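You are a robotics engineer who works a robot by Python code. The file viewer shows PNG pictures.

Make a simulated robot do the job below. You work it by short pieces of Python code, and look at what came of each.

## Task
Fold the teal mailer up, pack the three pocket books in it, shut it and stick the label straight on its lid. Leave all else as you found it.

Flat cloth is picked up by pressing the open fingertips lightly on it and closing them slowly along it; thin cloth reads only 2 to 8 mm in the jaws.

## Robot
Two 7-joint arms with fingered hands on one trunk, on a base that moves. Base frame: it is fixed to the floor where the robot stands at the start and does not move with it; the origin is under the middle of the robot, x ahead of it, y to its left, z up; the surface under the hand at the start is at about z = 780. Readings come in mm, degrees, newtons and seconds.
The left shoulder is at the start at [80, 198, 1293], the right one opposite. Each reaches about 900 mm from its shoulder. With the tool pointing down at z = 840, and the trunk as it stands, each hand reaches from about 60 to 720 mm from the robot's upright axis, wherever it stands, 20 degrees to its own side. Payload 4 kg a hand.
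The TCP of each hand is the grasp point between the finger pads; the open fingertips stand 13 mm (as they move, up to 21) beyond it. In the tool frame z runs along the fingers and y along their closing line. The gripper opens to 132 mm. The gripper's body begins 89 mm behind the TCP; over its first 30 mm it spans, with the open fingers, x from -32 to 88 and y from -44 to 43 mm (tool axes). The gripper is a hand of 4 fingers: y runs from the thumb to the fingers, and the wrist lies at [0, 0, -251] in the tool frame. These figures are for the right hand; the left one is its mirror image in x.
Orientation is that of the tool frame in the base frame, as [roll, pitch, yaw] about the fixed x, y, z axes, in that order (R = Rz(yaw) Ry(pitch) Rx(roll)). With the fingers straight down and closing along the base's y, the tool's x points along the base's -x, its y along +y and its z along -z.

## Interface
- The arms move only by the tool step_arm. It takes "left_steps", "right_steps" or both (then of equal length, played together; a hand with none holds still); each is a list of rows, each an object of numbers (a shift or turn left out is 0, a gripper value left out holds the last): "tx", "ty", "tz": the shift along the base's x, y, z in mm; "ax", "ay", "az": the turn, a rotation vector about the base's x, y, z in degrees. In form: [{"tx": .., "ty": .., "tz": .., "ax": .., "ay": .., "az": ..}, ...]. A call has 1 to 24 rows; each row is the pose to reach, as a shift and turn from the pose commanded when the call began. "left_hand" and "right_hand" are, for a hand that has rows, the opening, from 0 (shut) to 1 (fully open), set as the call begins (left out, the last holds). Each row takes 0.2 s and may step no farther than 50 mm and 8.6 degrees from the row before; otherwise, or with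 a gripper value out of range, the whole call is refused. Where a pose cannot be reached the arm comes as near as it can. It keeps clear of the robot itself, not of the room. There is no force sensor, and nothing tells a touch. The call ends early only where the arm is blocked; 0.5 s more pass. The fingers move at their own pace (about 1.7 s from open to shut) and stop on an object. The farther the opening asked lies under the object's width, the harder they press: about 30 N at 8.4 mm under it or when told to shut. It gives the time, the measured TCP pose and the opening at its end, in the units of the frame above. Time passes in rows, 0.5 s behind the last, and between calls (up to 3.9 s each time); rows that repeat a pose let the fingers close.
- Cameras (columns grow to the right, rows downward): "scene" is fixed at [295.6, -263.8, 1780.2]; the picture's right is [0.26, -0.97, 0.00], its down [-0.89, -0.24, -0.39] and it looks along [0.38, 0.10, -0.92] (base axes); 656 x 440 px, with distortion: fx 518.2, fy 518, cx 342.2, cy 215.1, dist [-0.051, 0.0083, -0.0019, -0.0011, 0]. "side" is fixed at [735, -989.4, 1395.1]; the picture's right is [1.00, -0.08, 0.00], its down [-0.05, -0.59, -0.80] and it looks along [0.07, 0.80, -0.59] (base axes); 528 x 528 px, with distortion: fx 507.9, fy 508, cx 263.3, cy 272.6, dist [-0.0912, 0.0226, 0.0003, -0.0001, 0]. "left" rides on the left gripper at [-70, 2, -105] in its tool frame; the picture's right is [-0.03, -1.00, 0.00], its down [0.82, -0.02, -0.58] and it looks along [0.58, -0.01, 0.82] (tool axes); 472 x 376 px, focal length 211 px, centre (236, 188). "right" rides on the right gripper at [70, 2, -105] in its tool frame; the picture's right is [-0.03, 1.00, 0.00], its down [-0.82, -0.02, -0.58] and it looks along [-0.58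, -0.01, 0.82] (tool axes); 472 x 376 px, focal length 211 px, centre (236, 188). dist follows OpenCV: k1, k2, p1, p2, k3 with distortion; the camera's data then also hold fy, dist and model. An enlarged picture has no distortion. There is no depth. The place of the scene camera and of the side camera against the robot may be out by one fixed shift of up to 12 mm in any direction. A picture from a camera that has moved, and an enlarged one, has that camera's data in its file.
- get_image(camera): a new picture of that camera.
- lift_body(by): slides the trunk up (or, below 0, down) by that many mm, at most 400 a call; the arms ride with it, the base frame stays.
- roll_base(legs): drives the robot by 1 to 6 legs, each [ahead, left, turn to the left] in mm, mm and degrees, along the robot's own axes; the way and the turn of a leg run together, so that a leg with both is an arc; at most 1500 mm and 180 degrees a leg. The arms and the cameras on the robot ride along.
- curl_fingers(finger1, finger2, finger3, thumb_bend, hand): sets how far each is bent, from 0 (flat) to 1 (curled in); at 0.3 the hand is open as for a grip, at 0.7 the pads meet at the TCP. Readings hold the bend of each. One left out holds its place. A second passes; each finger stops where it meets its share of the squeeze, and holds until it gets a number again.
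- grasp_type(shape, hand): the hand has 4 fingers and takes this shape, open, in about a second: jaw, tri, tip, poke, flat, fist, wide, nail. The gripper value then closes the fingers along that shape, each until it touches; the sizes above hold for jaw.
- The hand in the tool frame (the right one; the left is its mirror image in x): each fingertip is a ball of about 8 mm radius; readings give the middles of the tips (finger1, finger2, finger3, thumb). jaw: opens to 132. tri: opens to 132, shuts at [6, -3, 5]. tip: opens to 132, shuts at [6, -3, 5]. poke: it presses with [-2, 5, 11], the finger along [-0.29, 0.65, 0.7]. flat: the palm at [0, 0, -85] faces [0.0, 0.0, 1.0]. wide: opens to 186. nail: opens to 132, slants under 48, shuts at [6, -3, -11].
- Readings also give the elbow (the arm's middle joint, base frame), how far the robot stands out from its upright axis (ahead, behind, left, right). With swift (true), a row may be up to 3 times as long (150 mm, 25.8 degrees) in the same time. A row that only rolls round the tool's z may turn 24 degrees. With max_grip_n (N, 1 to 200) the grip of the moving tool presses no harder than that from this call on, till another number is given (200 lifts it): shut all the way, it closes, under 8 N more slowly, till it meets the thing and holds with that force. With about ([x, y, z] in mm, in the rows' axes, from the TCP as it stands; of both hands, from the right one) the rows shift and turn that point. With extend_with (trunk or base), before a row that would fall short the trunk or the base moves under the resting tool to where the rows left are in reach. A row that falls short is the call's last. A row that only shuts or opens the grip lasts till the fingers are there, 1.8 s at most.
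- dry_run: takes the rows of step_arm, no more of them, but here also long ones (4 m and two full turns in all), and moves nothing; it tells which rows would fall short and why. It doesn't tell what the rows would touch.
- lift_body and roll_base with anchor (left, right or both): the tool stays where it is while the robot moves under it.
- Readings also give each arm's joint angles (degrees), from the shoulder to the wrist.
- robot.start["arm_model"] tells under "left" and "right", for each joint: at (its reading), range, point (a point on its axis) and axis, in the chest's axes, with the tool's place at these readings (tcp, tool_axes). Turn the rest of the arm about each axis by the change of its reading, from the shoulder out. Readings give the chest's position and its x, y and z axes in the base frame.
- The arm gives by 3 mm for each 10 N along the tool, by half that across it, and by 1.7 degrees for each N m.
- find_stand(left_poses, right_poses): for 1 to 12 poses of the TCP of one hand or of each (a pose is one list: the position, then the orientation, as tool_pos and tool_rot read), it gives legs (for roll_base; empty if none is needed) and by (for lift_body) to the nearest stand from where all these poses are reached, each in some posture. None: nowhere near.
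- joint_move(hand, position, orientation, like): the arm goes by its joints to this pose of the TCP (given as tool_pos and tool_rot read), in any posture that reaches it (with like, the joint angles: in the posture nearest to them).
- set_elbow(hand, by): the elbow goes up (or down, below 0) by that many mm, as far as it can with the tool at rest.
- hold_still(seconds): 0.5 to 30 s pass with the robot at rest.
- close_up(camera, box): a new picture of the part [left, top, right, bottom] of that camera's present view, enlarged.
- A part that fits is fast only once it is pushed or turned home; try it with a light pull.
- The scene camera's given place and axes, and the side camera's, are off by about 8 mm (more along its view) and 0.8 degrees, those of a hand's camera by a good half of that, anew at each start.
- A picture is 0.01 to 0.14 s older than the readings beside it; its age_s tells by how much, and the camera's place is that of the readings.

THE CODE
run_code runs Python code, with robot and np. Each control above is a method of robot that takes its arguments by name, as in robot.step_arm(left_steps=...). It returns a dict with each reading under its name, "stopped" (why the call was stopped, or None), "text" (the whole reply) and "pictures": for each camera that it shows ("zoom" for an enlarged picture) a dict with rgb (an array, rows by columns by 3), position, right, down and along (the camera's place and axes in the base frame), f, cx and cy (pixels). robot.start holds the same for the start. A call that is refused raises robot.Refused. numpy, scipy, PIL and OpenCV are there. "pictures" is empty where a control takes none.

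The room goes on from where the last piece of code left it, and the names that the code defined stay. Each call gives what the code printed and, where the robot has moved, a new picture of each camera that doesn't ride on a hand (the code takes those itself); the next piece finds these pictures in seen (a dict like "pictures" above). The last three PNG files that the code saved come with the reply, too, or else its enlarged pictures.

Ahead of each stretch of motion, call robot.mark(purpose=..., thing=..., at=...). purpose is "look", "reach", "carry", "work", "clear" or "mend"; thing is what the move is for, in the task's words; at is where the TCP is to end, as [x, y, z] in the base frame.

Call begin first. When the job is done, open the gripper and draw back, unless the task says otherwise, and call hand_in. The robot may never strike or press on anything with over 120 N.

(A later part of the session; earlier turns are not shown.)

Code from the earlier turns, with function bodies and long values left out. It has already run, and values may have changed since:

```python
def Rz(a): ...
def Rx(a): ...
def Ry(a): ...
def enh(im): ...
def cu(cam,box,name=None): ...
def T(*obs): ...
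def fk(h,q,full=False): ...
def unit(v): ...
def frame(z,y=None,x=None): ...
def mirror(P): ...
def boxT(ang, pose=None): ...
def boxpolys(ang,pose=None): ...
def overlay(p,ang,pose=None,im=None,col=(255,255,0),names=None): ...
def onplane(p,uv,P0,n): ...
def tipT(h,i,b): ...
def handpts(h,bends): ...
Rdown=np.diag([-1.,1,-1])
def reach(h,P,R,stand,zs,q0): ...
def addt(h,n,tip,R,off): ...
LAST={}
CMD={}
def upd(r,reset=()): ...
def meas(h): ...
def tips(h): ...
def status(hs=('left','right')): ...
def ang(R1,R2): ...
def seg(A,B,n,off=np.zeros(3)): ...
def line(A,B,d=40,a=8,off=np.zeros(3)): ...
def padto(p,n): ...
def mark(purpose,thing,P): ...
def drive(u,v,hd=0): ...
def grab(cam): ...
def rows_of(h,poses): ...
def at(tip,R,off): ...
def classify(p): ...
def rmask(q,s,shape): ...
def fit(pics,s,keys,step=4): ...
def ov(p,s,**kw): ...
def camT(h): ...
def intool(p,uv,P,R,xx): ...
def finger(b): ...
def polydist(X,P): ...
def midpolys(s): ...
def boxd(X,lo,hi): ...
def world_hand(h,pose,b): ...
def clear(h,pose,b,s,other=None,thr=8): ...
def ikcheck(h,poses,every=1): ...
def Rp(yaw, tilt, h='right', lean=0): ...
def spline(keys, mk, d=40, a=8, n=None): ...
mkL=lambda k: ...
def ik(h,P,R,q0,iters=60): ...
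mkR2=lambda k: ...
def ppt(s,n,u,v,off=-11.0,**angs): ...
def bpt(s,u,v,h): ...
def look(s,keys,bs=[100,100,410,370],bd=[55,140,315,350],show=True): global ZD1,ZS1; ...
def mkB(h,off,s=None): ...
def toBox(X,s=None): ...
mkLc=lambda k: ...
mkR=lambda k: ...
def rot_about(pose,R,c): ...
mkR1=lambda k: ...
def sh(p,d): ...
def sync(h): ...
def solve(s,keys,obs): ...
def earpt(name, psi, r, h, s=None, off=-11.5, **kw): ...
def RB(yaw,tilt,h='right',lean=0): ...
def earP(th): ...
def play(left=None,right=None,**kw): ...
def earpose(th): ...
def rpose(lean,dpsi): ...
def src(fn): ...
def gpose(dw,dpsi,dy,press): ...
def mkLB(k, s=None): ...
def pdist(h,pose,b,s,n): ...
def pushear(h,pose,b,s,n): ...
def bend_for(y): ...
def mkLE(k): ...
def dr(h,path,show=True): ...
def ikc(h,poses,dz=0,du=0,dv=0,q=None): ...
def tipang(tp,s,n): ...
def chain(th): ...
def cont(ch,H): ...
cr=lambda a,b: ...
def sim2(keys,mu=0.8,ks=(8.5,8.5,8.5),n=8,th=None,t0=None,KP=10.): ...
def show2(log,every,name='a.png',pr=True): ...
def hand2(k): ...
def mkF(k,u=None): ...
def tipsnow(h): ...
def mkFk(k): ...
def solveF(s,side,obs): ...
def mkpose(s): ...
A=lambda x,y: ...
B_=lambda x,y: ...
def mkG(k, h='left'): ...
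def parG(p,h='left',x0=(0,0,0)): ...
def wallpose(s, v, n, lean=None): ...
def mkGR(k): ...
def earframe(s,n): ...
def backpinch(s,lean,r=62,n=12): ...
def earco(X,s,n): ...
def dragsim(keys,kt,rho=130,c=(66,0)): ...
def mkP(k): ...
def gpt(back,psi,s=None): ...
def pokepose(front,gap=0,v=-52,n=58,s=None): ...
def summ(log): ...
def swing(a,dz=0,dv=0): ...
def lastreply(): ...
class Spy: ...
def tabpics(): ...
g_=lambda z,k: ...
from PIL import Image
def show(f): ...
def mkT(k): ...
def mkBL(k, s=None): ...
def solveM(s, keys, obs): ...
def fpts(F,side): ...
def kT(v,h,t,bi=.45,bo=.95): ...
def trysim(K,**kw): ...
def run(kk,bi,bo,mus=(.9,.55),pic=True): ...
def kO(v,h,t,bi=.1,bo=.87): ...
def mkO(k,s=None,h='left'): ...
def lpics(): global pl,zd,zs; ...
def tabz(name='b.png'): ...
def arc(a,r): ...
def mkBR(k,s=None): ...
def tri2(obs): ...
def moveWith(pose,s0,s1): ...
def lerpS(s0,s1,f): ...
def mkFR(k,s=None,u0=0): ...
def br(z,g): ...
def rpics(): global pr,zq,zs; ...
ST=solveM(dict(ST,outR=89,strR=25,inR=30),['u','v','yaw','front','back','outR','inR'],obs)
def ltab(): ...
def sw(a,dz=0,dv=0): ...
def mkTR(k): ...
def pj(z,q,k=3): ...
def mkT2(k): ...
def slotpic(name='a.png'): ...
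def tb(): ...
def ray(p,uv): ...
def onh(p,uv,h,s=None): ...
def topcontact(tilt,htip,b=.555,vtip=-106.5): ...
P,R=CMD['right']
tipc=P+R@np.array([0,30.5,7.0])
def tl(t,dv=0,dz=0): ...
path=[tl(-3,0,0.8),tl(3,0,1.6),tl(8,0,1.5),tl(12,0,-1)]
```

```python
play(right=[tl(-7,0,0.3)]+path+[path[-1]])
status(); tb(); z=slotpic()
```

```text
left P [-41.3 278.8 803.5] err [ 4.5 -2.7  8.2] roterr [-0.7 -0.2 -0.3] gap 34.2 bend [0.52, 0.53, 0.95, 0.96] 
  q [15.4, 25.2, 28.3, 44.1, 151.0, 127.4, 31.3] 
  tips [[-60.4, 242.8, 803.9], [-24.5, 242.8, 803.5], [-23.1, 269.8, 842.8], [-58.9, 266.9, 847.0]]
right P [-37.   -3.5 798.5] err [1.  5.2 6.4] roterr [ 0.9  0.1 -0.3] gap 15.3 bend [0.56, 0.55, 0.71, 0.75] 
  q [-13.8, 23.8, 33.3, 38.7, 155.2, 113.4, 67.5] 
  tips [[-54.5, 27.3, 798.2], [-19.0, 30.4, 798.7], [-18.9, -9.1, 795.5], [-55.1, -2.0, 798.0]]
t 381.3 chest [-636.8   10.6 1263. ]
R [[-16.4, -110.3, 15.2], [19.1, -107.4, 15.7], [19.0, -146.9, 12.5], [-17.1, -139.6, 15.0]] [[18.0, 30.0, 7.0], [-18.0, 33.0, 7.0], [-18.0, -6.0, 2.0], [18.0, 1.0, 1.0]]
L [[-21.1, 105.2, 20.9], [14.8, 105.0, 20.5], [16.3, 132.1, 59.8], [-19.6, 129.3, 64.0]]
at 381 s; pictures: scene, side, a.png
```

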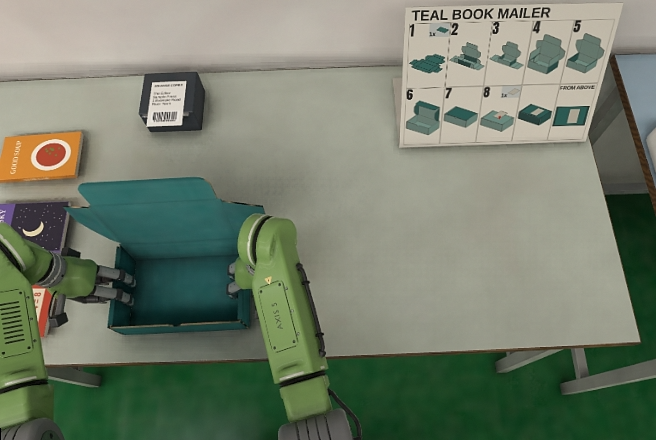

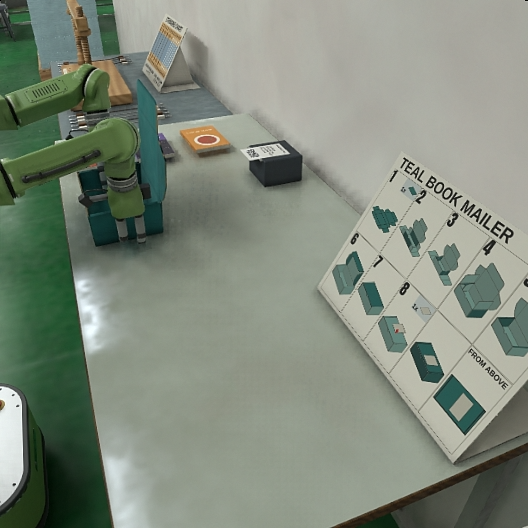

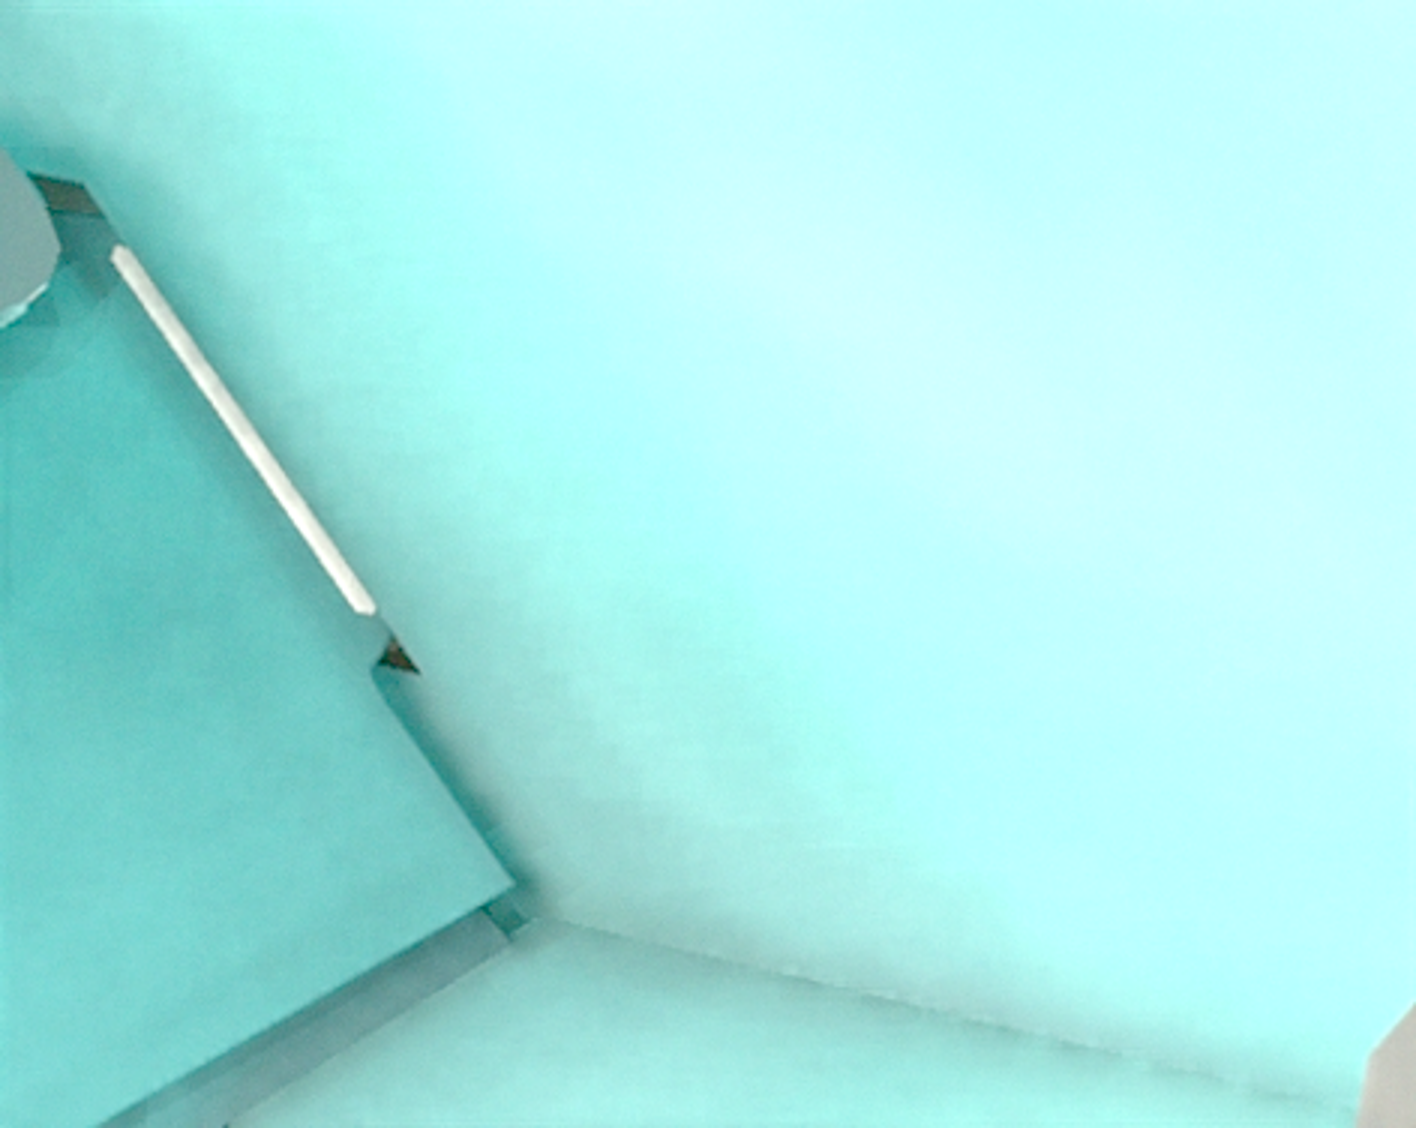

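```python
path=[tl(12.5,0,-4.5),tl(13,0,-8)]
mark('work','top of the right side wall',path[-1][0])
play(right=path)
upd(robot.hold_still(seconds=4.0))
status(); tb(); z=slotpic()
```

```text
left P [-41.5 278.7 803.5] err [ 4.3 -2.8  8.2] roterr [-0.6 -0.1 -0.2] gap 34.2 bend [0.52, 0.53, 0.95, 0.96] 
  q [15.4, 25.6, 28.0, 43.8, 151.1, 127.1, 31.5] 
  tips [[-60.5, 242.7, 803.8], [-24.6, 242.8, 803.4], [-23.2, 269.8, 842.8], [-59.1, 266.8, 847.1]]
right P [-35.3  -2.3 795.9] err [ 2.7  6.3 11.3] roterr [ 0.7  0.2 -0.1] gap 14.1 bend [0.57, 0.55, 0.74, 0.75] 
  q [-13.4, 24.5, 32.2, 38.4, 156.8, 112.4, 67.4] 
  tips [[-53.0, 27.2, 797.5], [-17.3, 29.0, 796.0], [-17.3, -2.5, 796.0], [-53.4, -0.9, 795.5]]
t 386.0 chest [-638.1   10.7 1262.3]
R [[-14.9, -110.4, 14.5], [20.8, -108.9, 13.0], [20.7, -140.3, 13.0], [-15.4, -138.6, 12.5]] [[18.0, 29.0, 6.0], [-18.0, 30.0, 7.0], [-18.0, -0.0, -0.0], [18.0, 1.0, 1.0]]
L [[-21.3, 105.1, 20.8], [14.6, 105.0, 20.4], [16.2, 132.0, 59.8], [-19.7, 129.2, 64.1]]
at 386 s; pictures: scene, side, a.png
```

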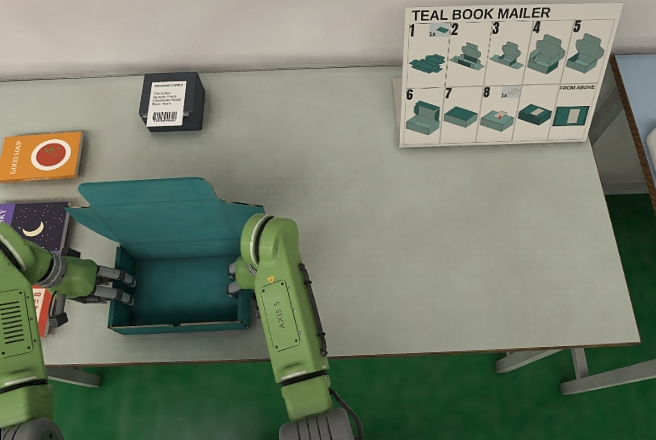

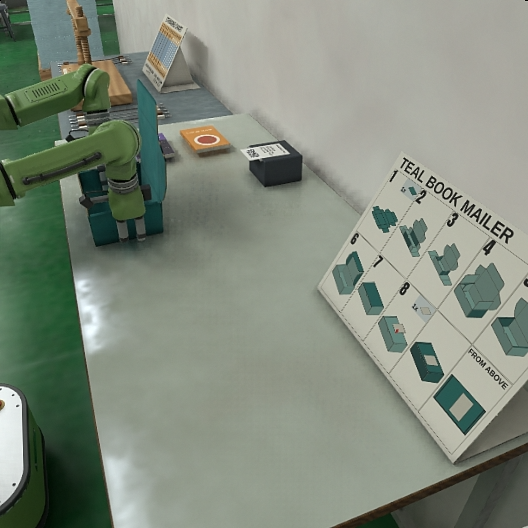

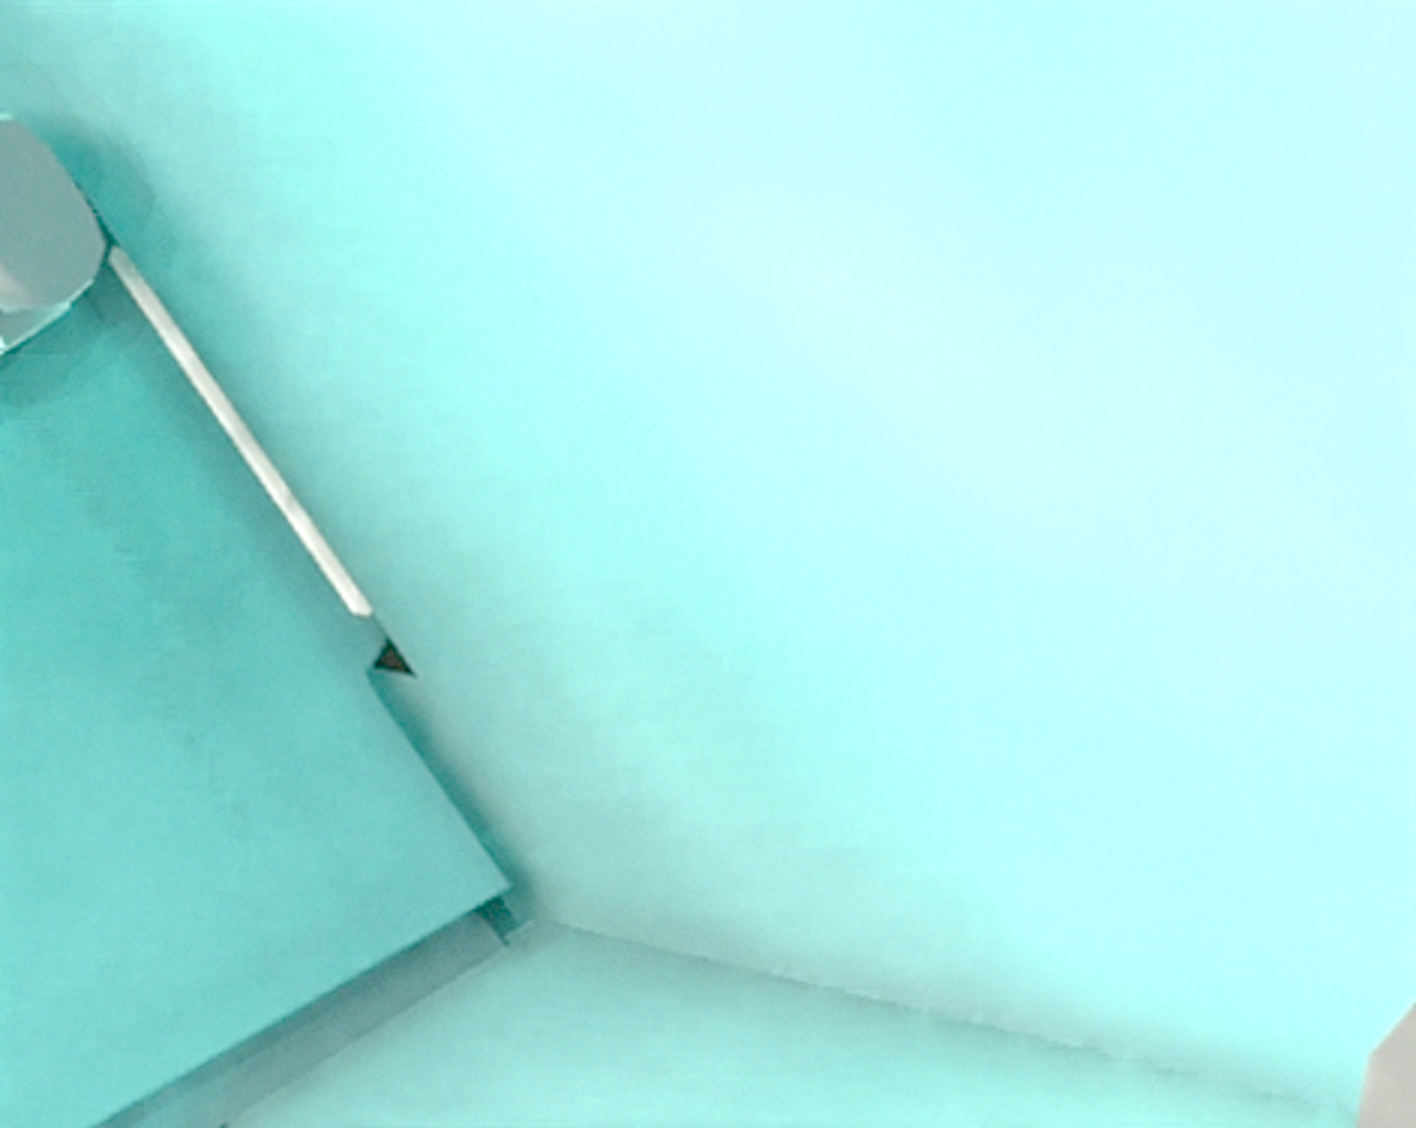

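```python
pr=grab('right'); print(pj(pr,(42,113.7,0),1), pj(pr,(-42,113.7,0),1))
br(pr,1.8).resize((1416,1128)).save('b.png')
z=cu('right',[412,125,472,200]); im=z['rgb'].astype(float)
g=np.clip((im/im.max())**0.5*300,0,255).astype('uint8'); Image.fromarray(g).resize((1416,1128),Image.BICUBIC).save('a.png')
zs=cu('scene',[100,235,265,345]); br(zs,2.2).resize((1312,880)).save('c.png')
```

```text
[488. 170.] [562.  72.]
at 386 s; pictures: b.png, a.png, c.png
```

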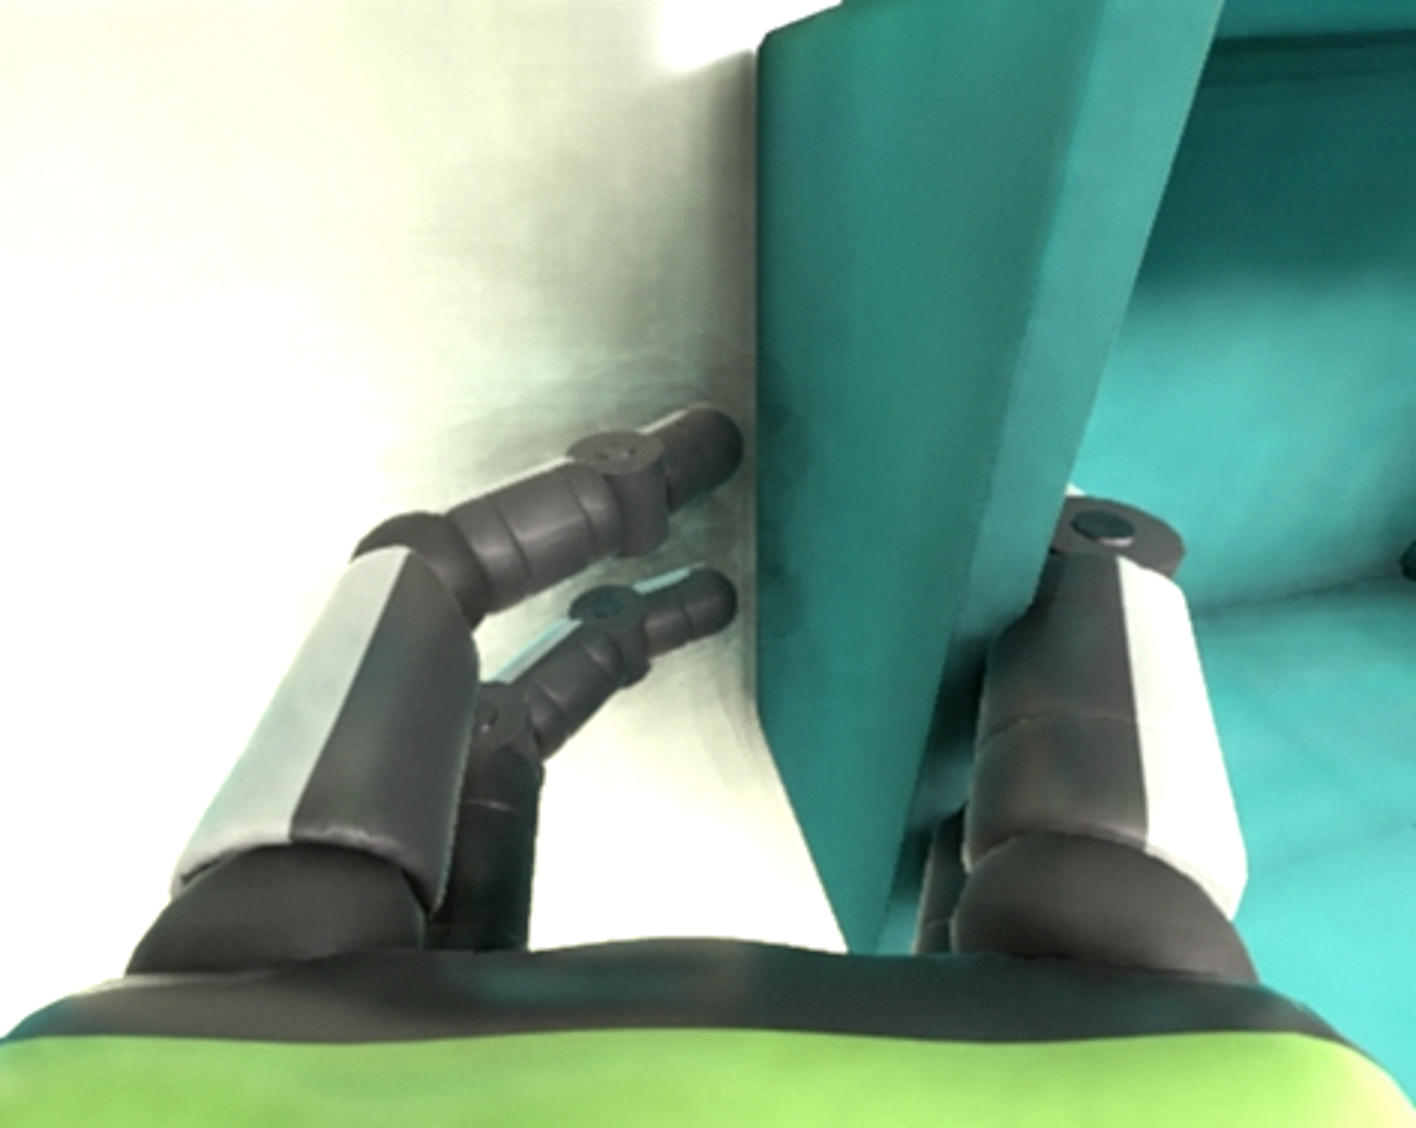

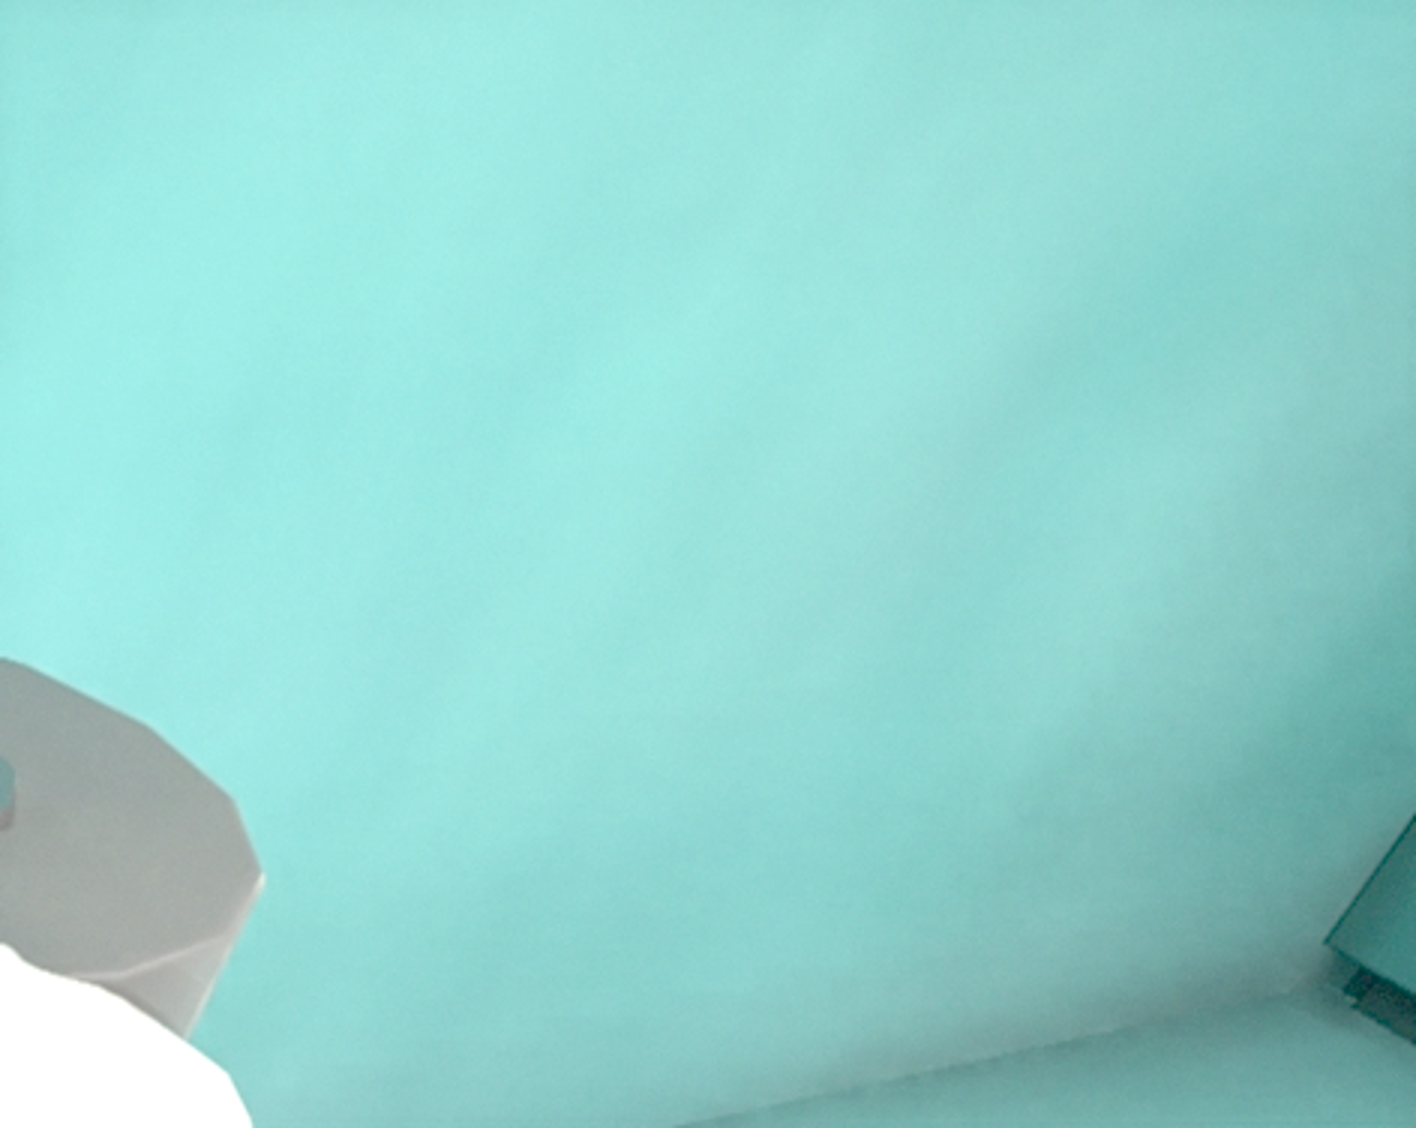

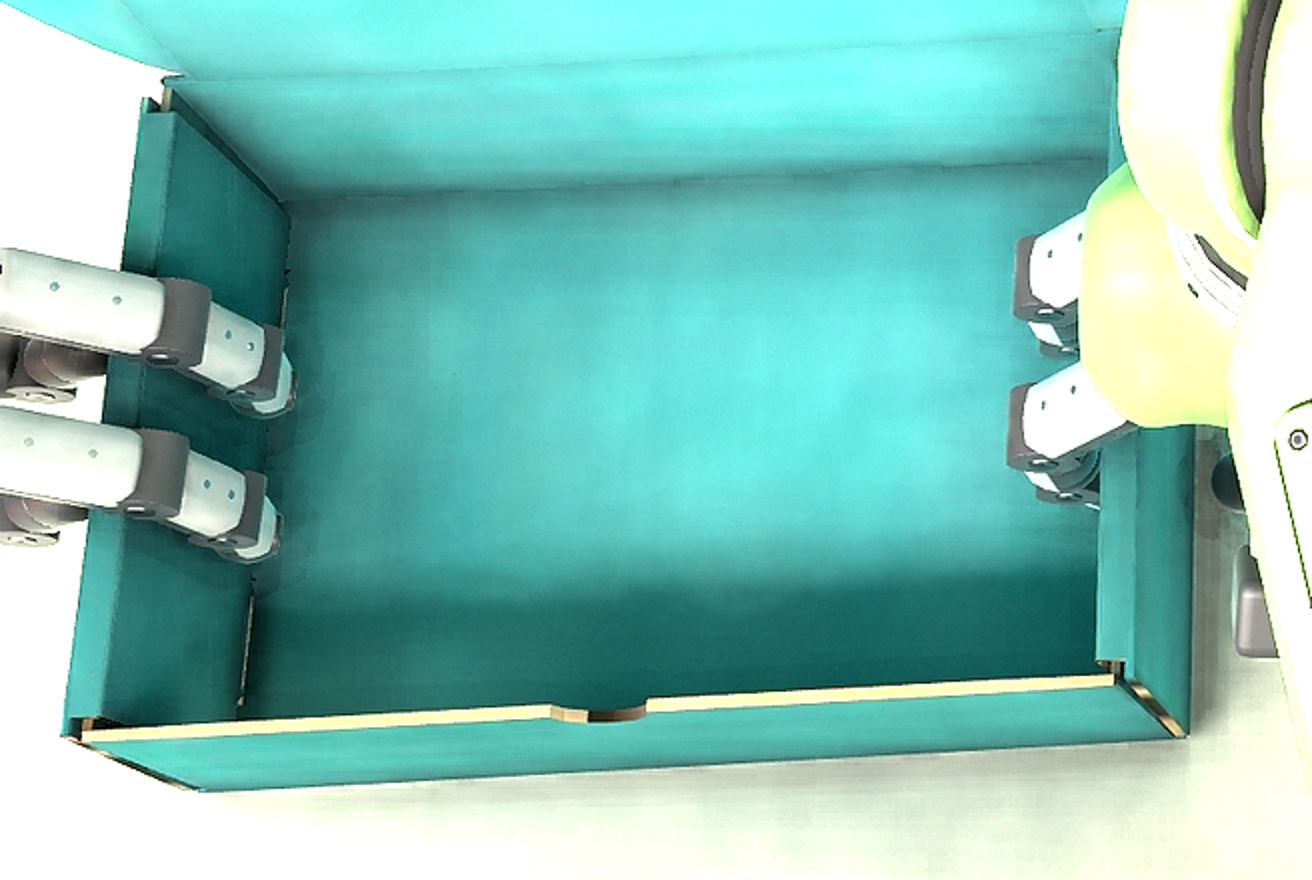

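```python
path=[tl(14.5,1,-8.5),tl(16,2,-10)]
mark('work','top of the right side wall',path[-1][0])
play(right=path)
upd(robot.hold_still(seconds=2.0))
status(); tb(); z=slotpic()
```

```text
left P [-43.  278.8 804.3] err [ 2.9 -2.6  9. ] roterr [-0.6 -0.1 -0.2] gap 34.1 bend [0.52, 0.53, 0.95, 0.96] 
  q [15.3, 25.6, 28.0, 43.8, 151.1, 127.1, 31.6] 
  tips [[-62.0, 242.8, 804.6], [-26.1, 242.9, 804.2], [-24.6, 269.9, 843.6], [-60.5, 266.9, 847.9]]
right P [-35.9  -0.6 793.6] err [ 2.1  6.1 12.7] roterr [ 0.3 -0.3 -0.1] gap 11.8 bend [0.58, 0.56, 0.74, 0.75] 
  q [-12.5, 24.0, 31.6, 39.3, 159.9, 111.0, 67.2] 
  tips [[-54.2, 26.9, 795.2], [-17.9, 30.7, 795.3], [-17.9, -0.8, 793.8], [-54.0, 0.8, 793.1]]
t 388.8 chest [-638.8   10.8 1262.8]
R [[-16.1, -110.7, 12.2], [20.2, -107.1, 12.3], [20.1, -138.6, 10.8], [-16.0, -136.8, 10.1]] [[18.0, 27.0, 6.0], [-18.0, 30.0, 7.0], [-18.0, -0.0, -0.0], [18.0, 1.0, 1.0]]
L [[-22.7, 105.3, 21.6], [13.2, 105.2, 21.2], [14.8, 132.1, 60.6], [-21.1, 129.3, 64.9]]
at 389 s; pictures: scene, side, a.png
```

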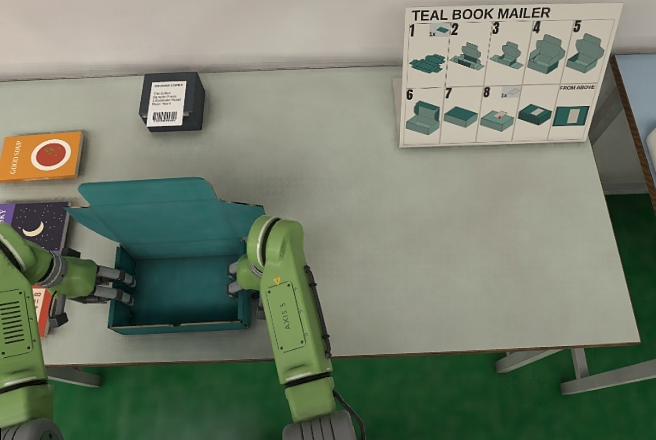

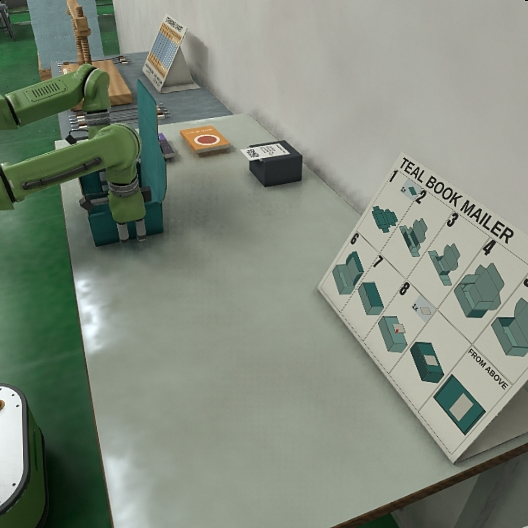

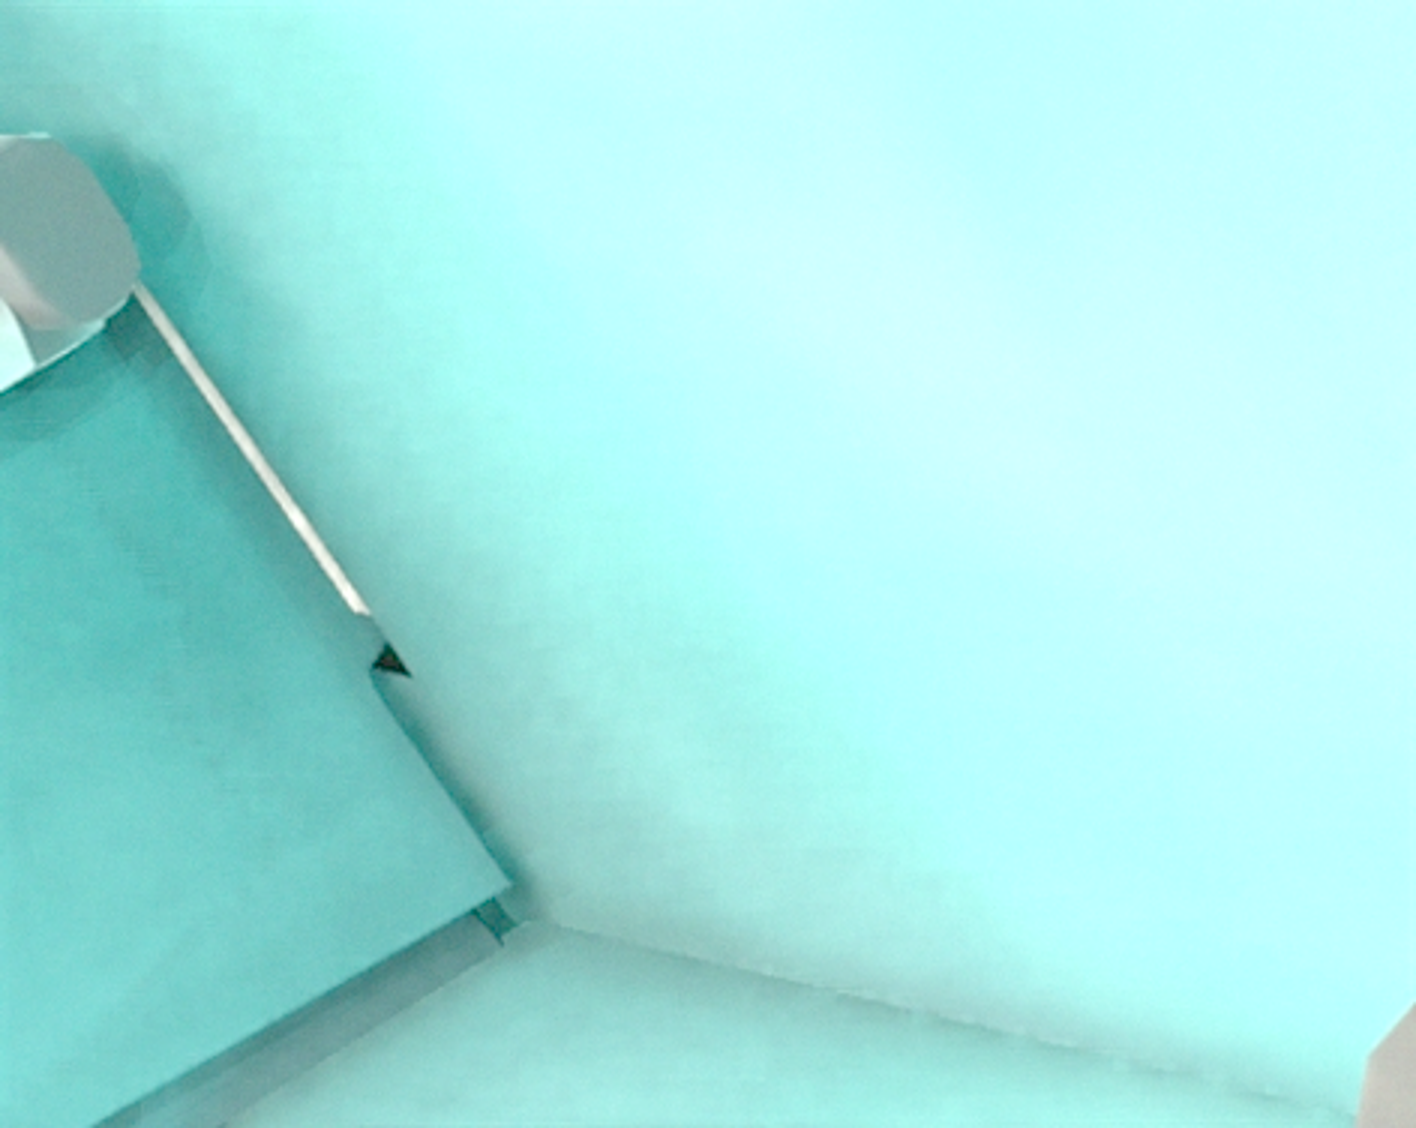

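```python
zR=cu('right',[412,146,472,206]); im=zR['rgb'].astype(float)
g=np.clip((im/im.max())**0.5*300,0,255).astype('uint8'); Image.fromarray(g).resize((1416,1128),Image.BICUBIC).save('b.png')
def cornerh(z,corner,c1,c2,sg):
    a=onh(z,np.array(c1)/3,0); b=onh(z,np.array(c2)/3,0)
    O,D=ray(z,np.array(corner)/3); O=toBox(O); D=toBox(ray(z,np.array(corner)/3)[0]+D)-O
    ucr=a[0]+(b[0]-a[0])*(sg*113.7-a[1])/(b[1]-a[1])
    t=(ucr-5.3-O[0])/D[0]; return a.round(1),b.round(1),(O+t*D).round(1)
print(cornerh(z,(511,886),(560,923),(1350,1115),-1))
print(pj(zR,(71.2,113.7,1)),pj(zR,(55,113.7,0)))
```

```text
(array([  79.7, -119.1,    0. ]), array([ 79.6, -55.3,   0. ]), array([  74.4, -115.8,    2.4]))
[1198.  803.] [1352.  553.]
at 389 s; pictures: b.png
```

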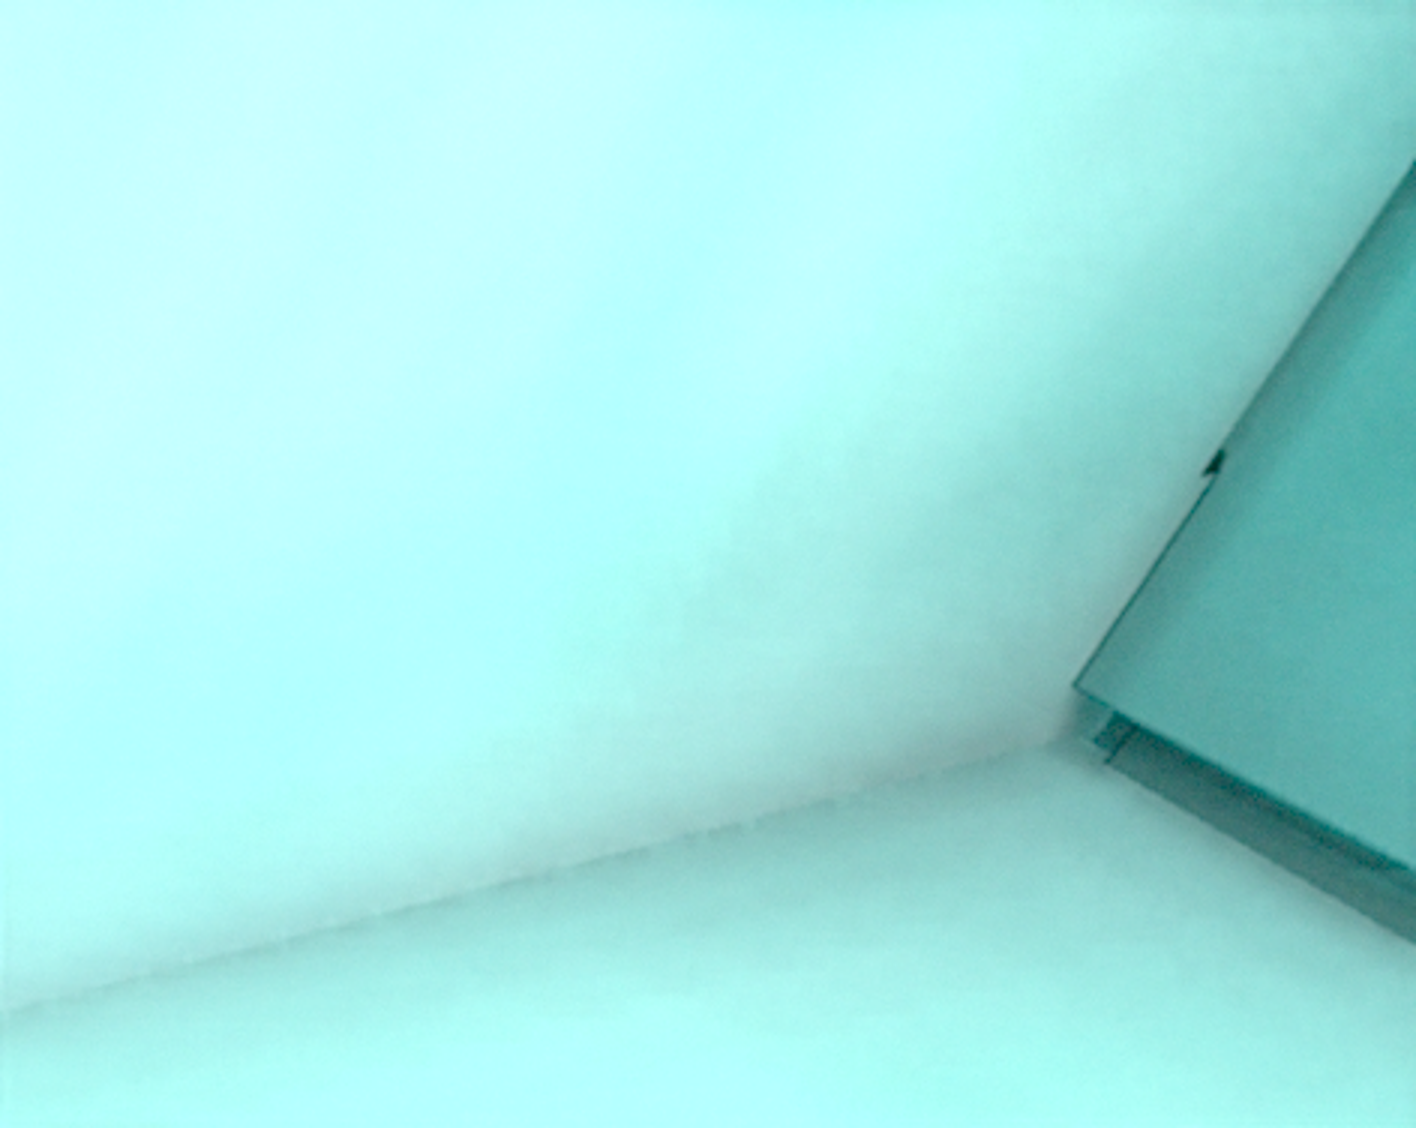

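```python
path=[tl(17,2.5,-3),tl(19.5,3,3),tl(22,3,5),tl(22,3,0),tl(22,3,-5),tl(22,3,-8)]
mark('work','top of the right side wall',path[-1][0])
play(right=path)
upd(robot.hold_still(seconds=2.0))
status(); tb(); z=slotpic()
```

```text
left P [-42.4 277.6 803.2] err [ 3.4 -3.9  7.9] roterr [-0.6  0.1 -0.2] gap 34.2 bend [0.52, 0.53, 0.95, 0.96] 
  q [15.2, 25.1, 29.2, 43.9, 150.3, 128.2, 31.3] 
  tips [[-60.7, 239.9, 803.9], [-25.5, 241.7, 803.1], [-23.9, 268.7, 842.4], [-59.8, 265.7, 846.8]]
right P [-36.6   2.3 795.1] err [ 1.4  7.6 15.4] roterr [-0.9 -0.  -0.1] gap 9.6 bend [0.6, 0.56, 0.74, 0.75] 
  q [-10.6, 26.6, 21.5, 49.6, 163.1, 114.6, 64.6] 
  tips [[-54.4, 27.8, 799.5], [-18.6, 33.4, 799.3], [-18.6, 2.1, 795.2], [-54.7, 3.8, 794.8]]
t 392.3 chest [-639.3   12.  1258.8]
R [[-16.3, -109.8, 16.5], [19.6, -104.4, 16.3], [19.4, -135.7, 12.2], [-16.7, -133.8, 11.8]] [[18.0, 25.0, 5.0], [-18.0, 30.0, 7.0], [-18.0, -0.0, -0.0], [18.0, 1.0, 1.0]]
L [[-21.5, 102.3, 20.9], [13.7, 103.9, 20.1], [15.5, 130.9, 59.4], [-20.4, 128.1, 63.8]]
at 392 s; pictures: scene, side, a.png
```

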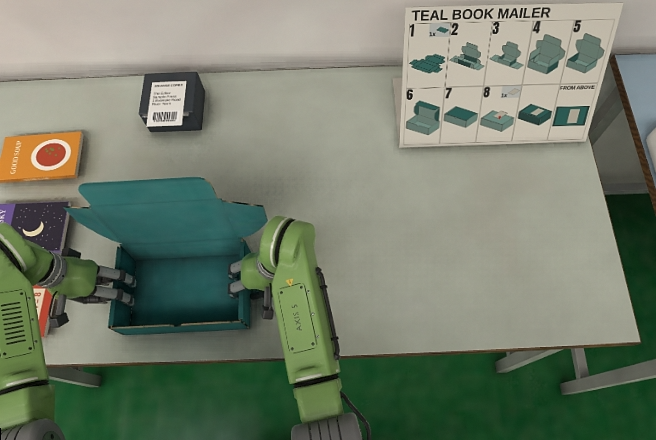

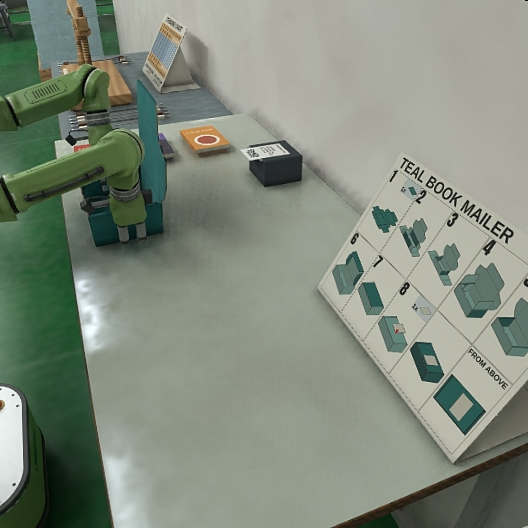

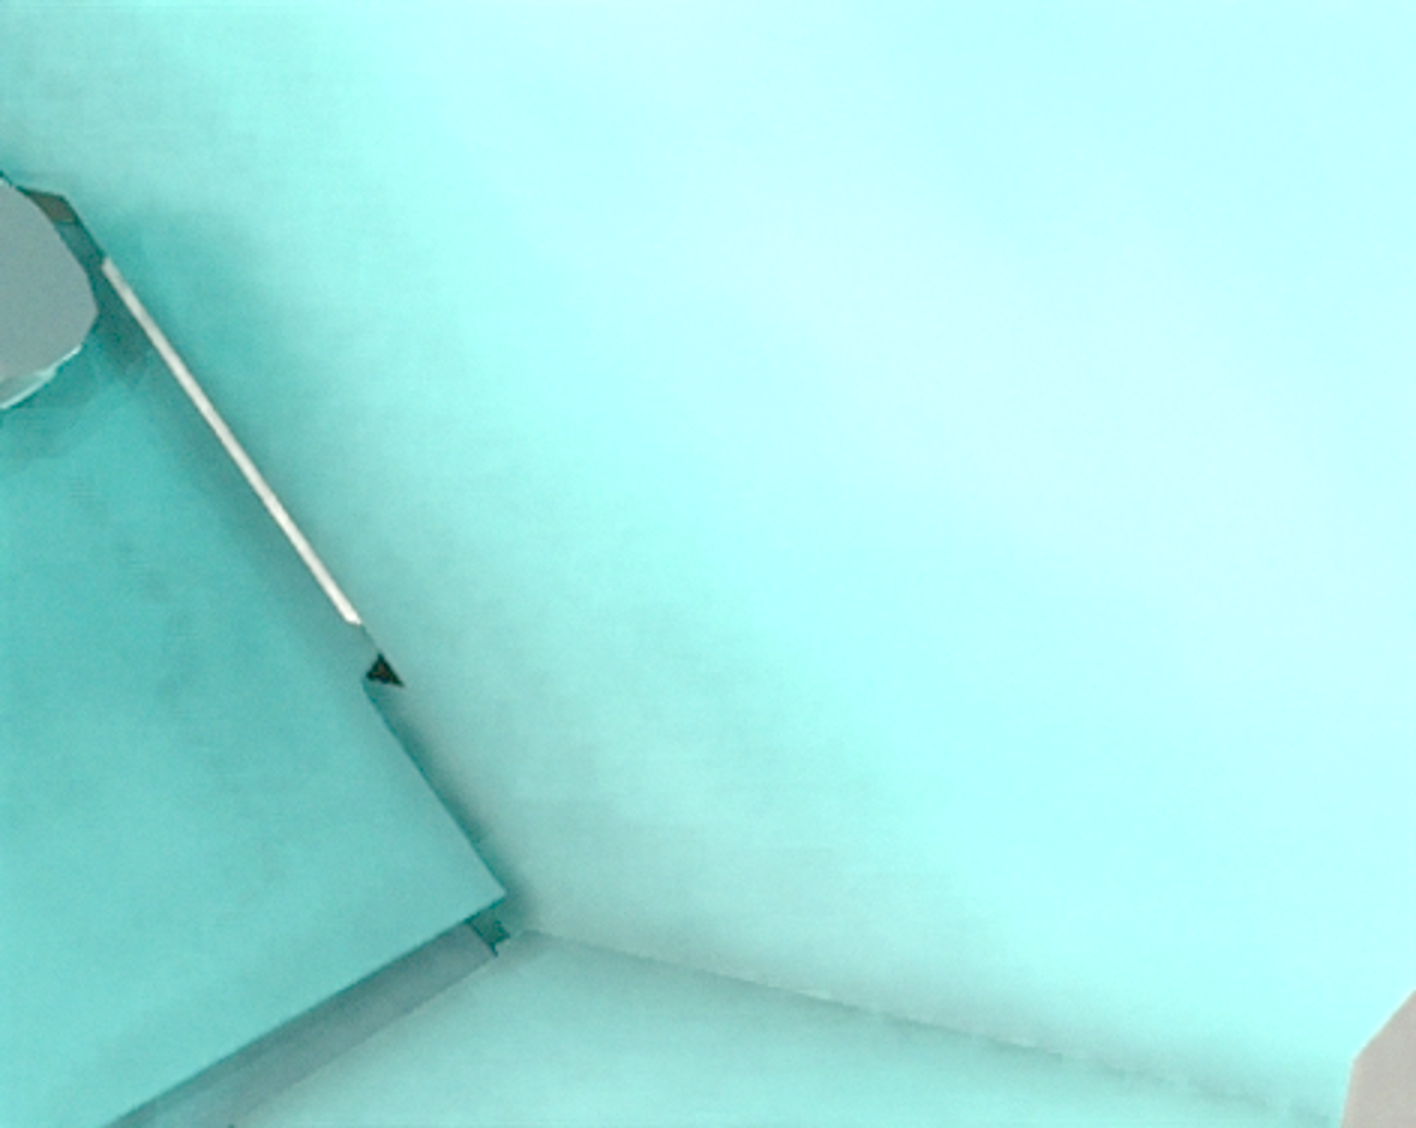

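```python
print(LAST['text'][:1500])
path=[tl(22,5,-8),tl(22,8,-8)]
mark('work','top of the right side wall',path[-1][0])
play(right=path)
upd(robot.hold_still(seconds=8.0))
status(); tb(); z=slotpic()
```

```text
Traceback (most recent call last):
  File "code242", line 1, in <module>
    print(LAST['text'][:1500])
          ~~~~^^^^^^^^
KeyError: 'text'
at 392 s; pictures: none, as the robot has not moved
```

```python
path=[tl(22,5,-8),tl(22,8,-8)]
mark('work','top of the right side wall',path[-1][0])
play(right=path)
r=robot.hold_still(seconds=8.0); upd(r); print(r['text'][:2500])
status(); tb(); z=slotpic()
```

```text
time_s: 401.2
left_tool_pos: [426.5, 244.3, 803.2]
left_tool_rot: [163.4, 0.1, 16.6]
left_finger_gap: 34.2
left_shape: fingers
left_bend: [0.52, 0.53, 0.95, 0.96]
left_fingertips: [[-17.9, 36.5, 10.2], [17.3, 34.2, 10.3], [18.5, 19.6, -35.1], [-17.3, 24.1, -38.3]]
left_joint angles: [15.3, 25.1, 29.1, 43.8, 150.4, 128.1, 31.2]
left_elbow: [152.1, 147.3, 1037.0]
right_tool_pos: [515.0, -14.8, 794.4]
right_tool_rot: [158.2, 0.1, -162.5]
right_finger_gap: 9.5
right_shape: fingers
right_bend: [0.61, 0.56, 0.74, 0.72]
right_fingertips: [[18.0, 23.5, 4.7], [-18.1, 30.4, 7.2], [-18.0, -0.2, -0.2], [18.7, -1.5, 2.5]]
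right_joint angles: [-10.6, 27.6, 19.0, 51.3, 163.6, 114.6, 64.7]
right_elbow: [274.0, -248.2, 1020.5]
trunk travel left (down, up): [-667.0, 173.0]
robot x, y, heading: [-61.0, -190.6, 17.3]
stands out: [657.0, 275.0, 394.0, 276.0]
chest position: [-64.4, -187.3, 1257.5]
chest axes: [[0.9551, 0.2962, 0.0017], [-0.2962, 0.9551, -0.0006], [-0.0018, 0.0001, 1.0]]
left P [-42.5 277.6 803.2] err [ 3.3 -3.9  7.9] roterr [-0.6  0.1 -0.2] gap 34.2 bend [0.52, 0.53, 0.95, 0.96] 
  q [15.3, 25.1, 29.1, 43.8, 150.4, 128.1, 31.2] 
  tips [[-60.8, 239.9, 803.9], [-25.6, 241.7, 803.1], [-24.1, 268.6, 842.4], [-59.9, 265.6, 846.8]]
right P [-34.7   3.9 794.4] err [ 3.3  4.2 14.7] roterr [-0.2 -0.1 -0. ] gap 9.5 bend [0.61, 0.56, 0.74, 0.72] 
  q [-10.6, 27.6, 19.0, 51.3, 163.6, 114.6, 64.7] 
  tips [[-52.8, 27.3, 798.7], [-16.8, 34.9, 799.0], [-16.7, 3.7, 794.5], [-53.4, 3.3, 791.5]]
t 401.2 chest [-639.2   10.7 1257.5]
R [[-14.7, -110.3, 15.7], [21.4, -103.0, 16.0], [21.3, -134.1, 11.5], [-15.4, -134.3, 8.5]] [[18.0, 24.0, 5.0], [-18.0, 30.0, 7.0], [-18.0, -0.0, -0.0], [19.0, -2.0, 2.0]]
L [[-21.6, 102.3, 20.9], [13.6, 103.9, 20.1], [15.3, 130.8, 59.4], [-20.5, 128.0, 63.8]]
at 401 s; pictures: scene, side, a.png
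```

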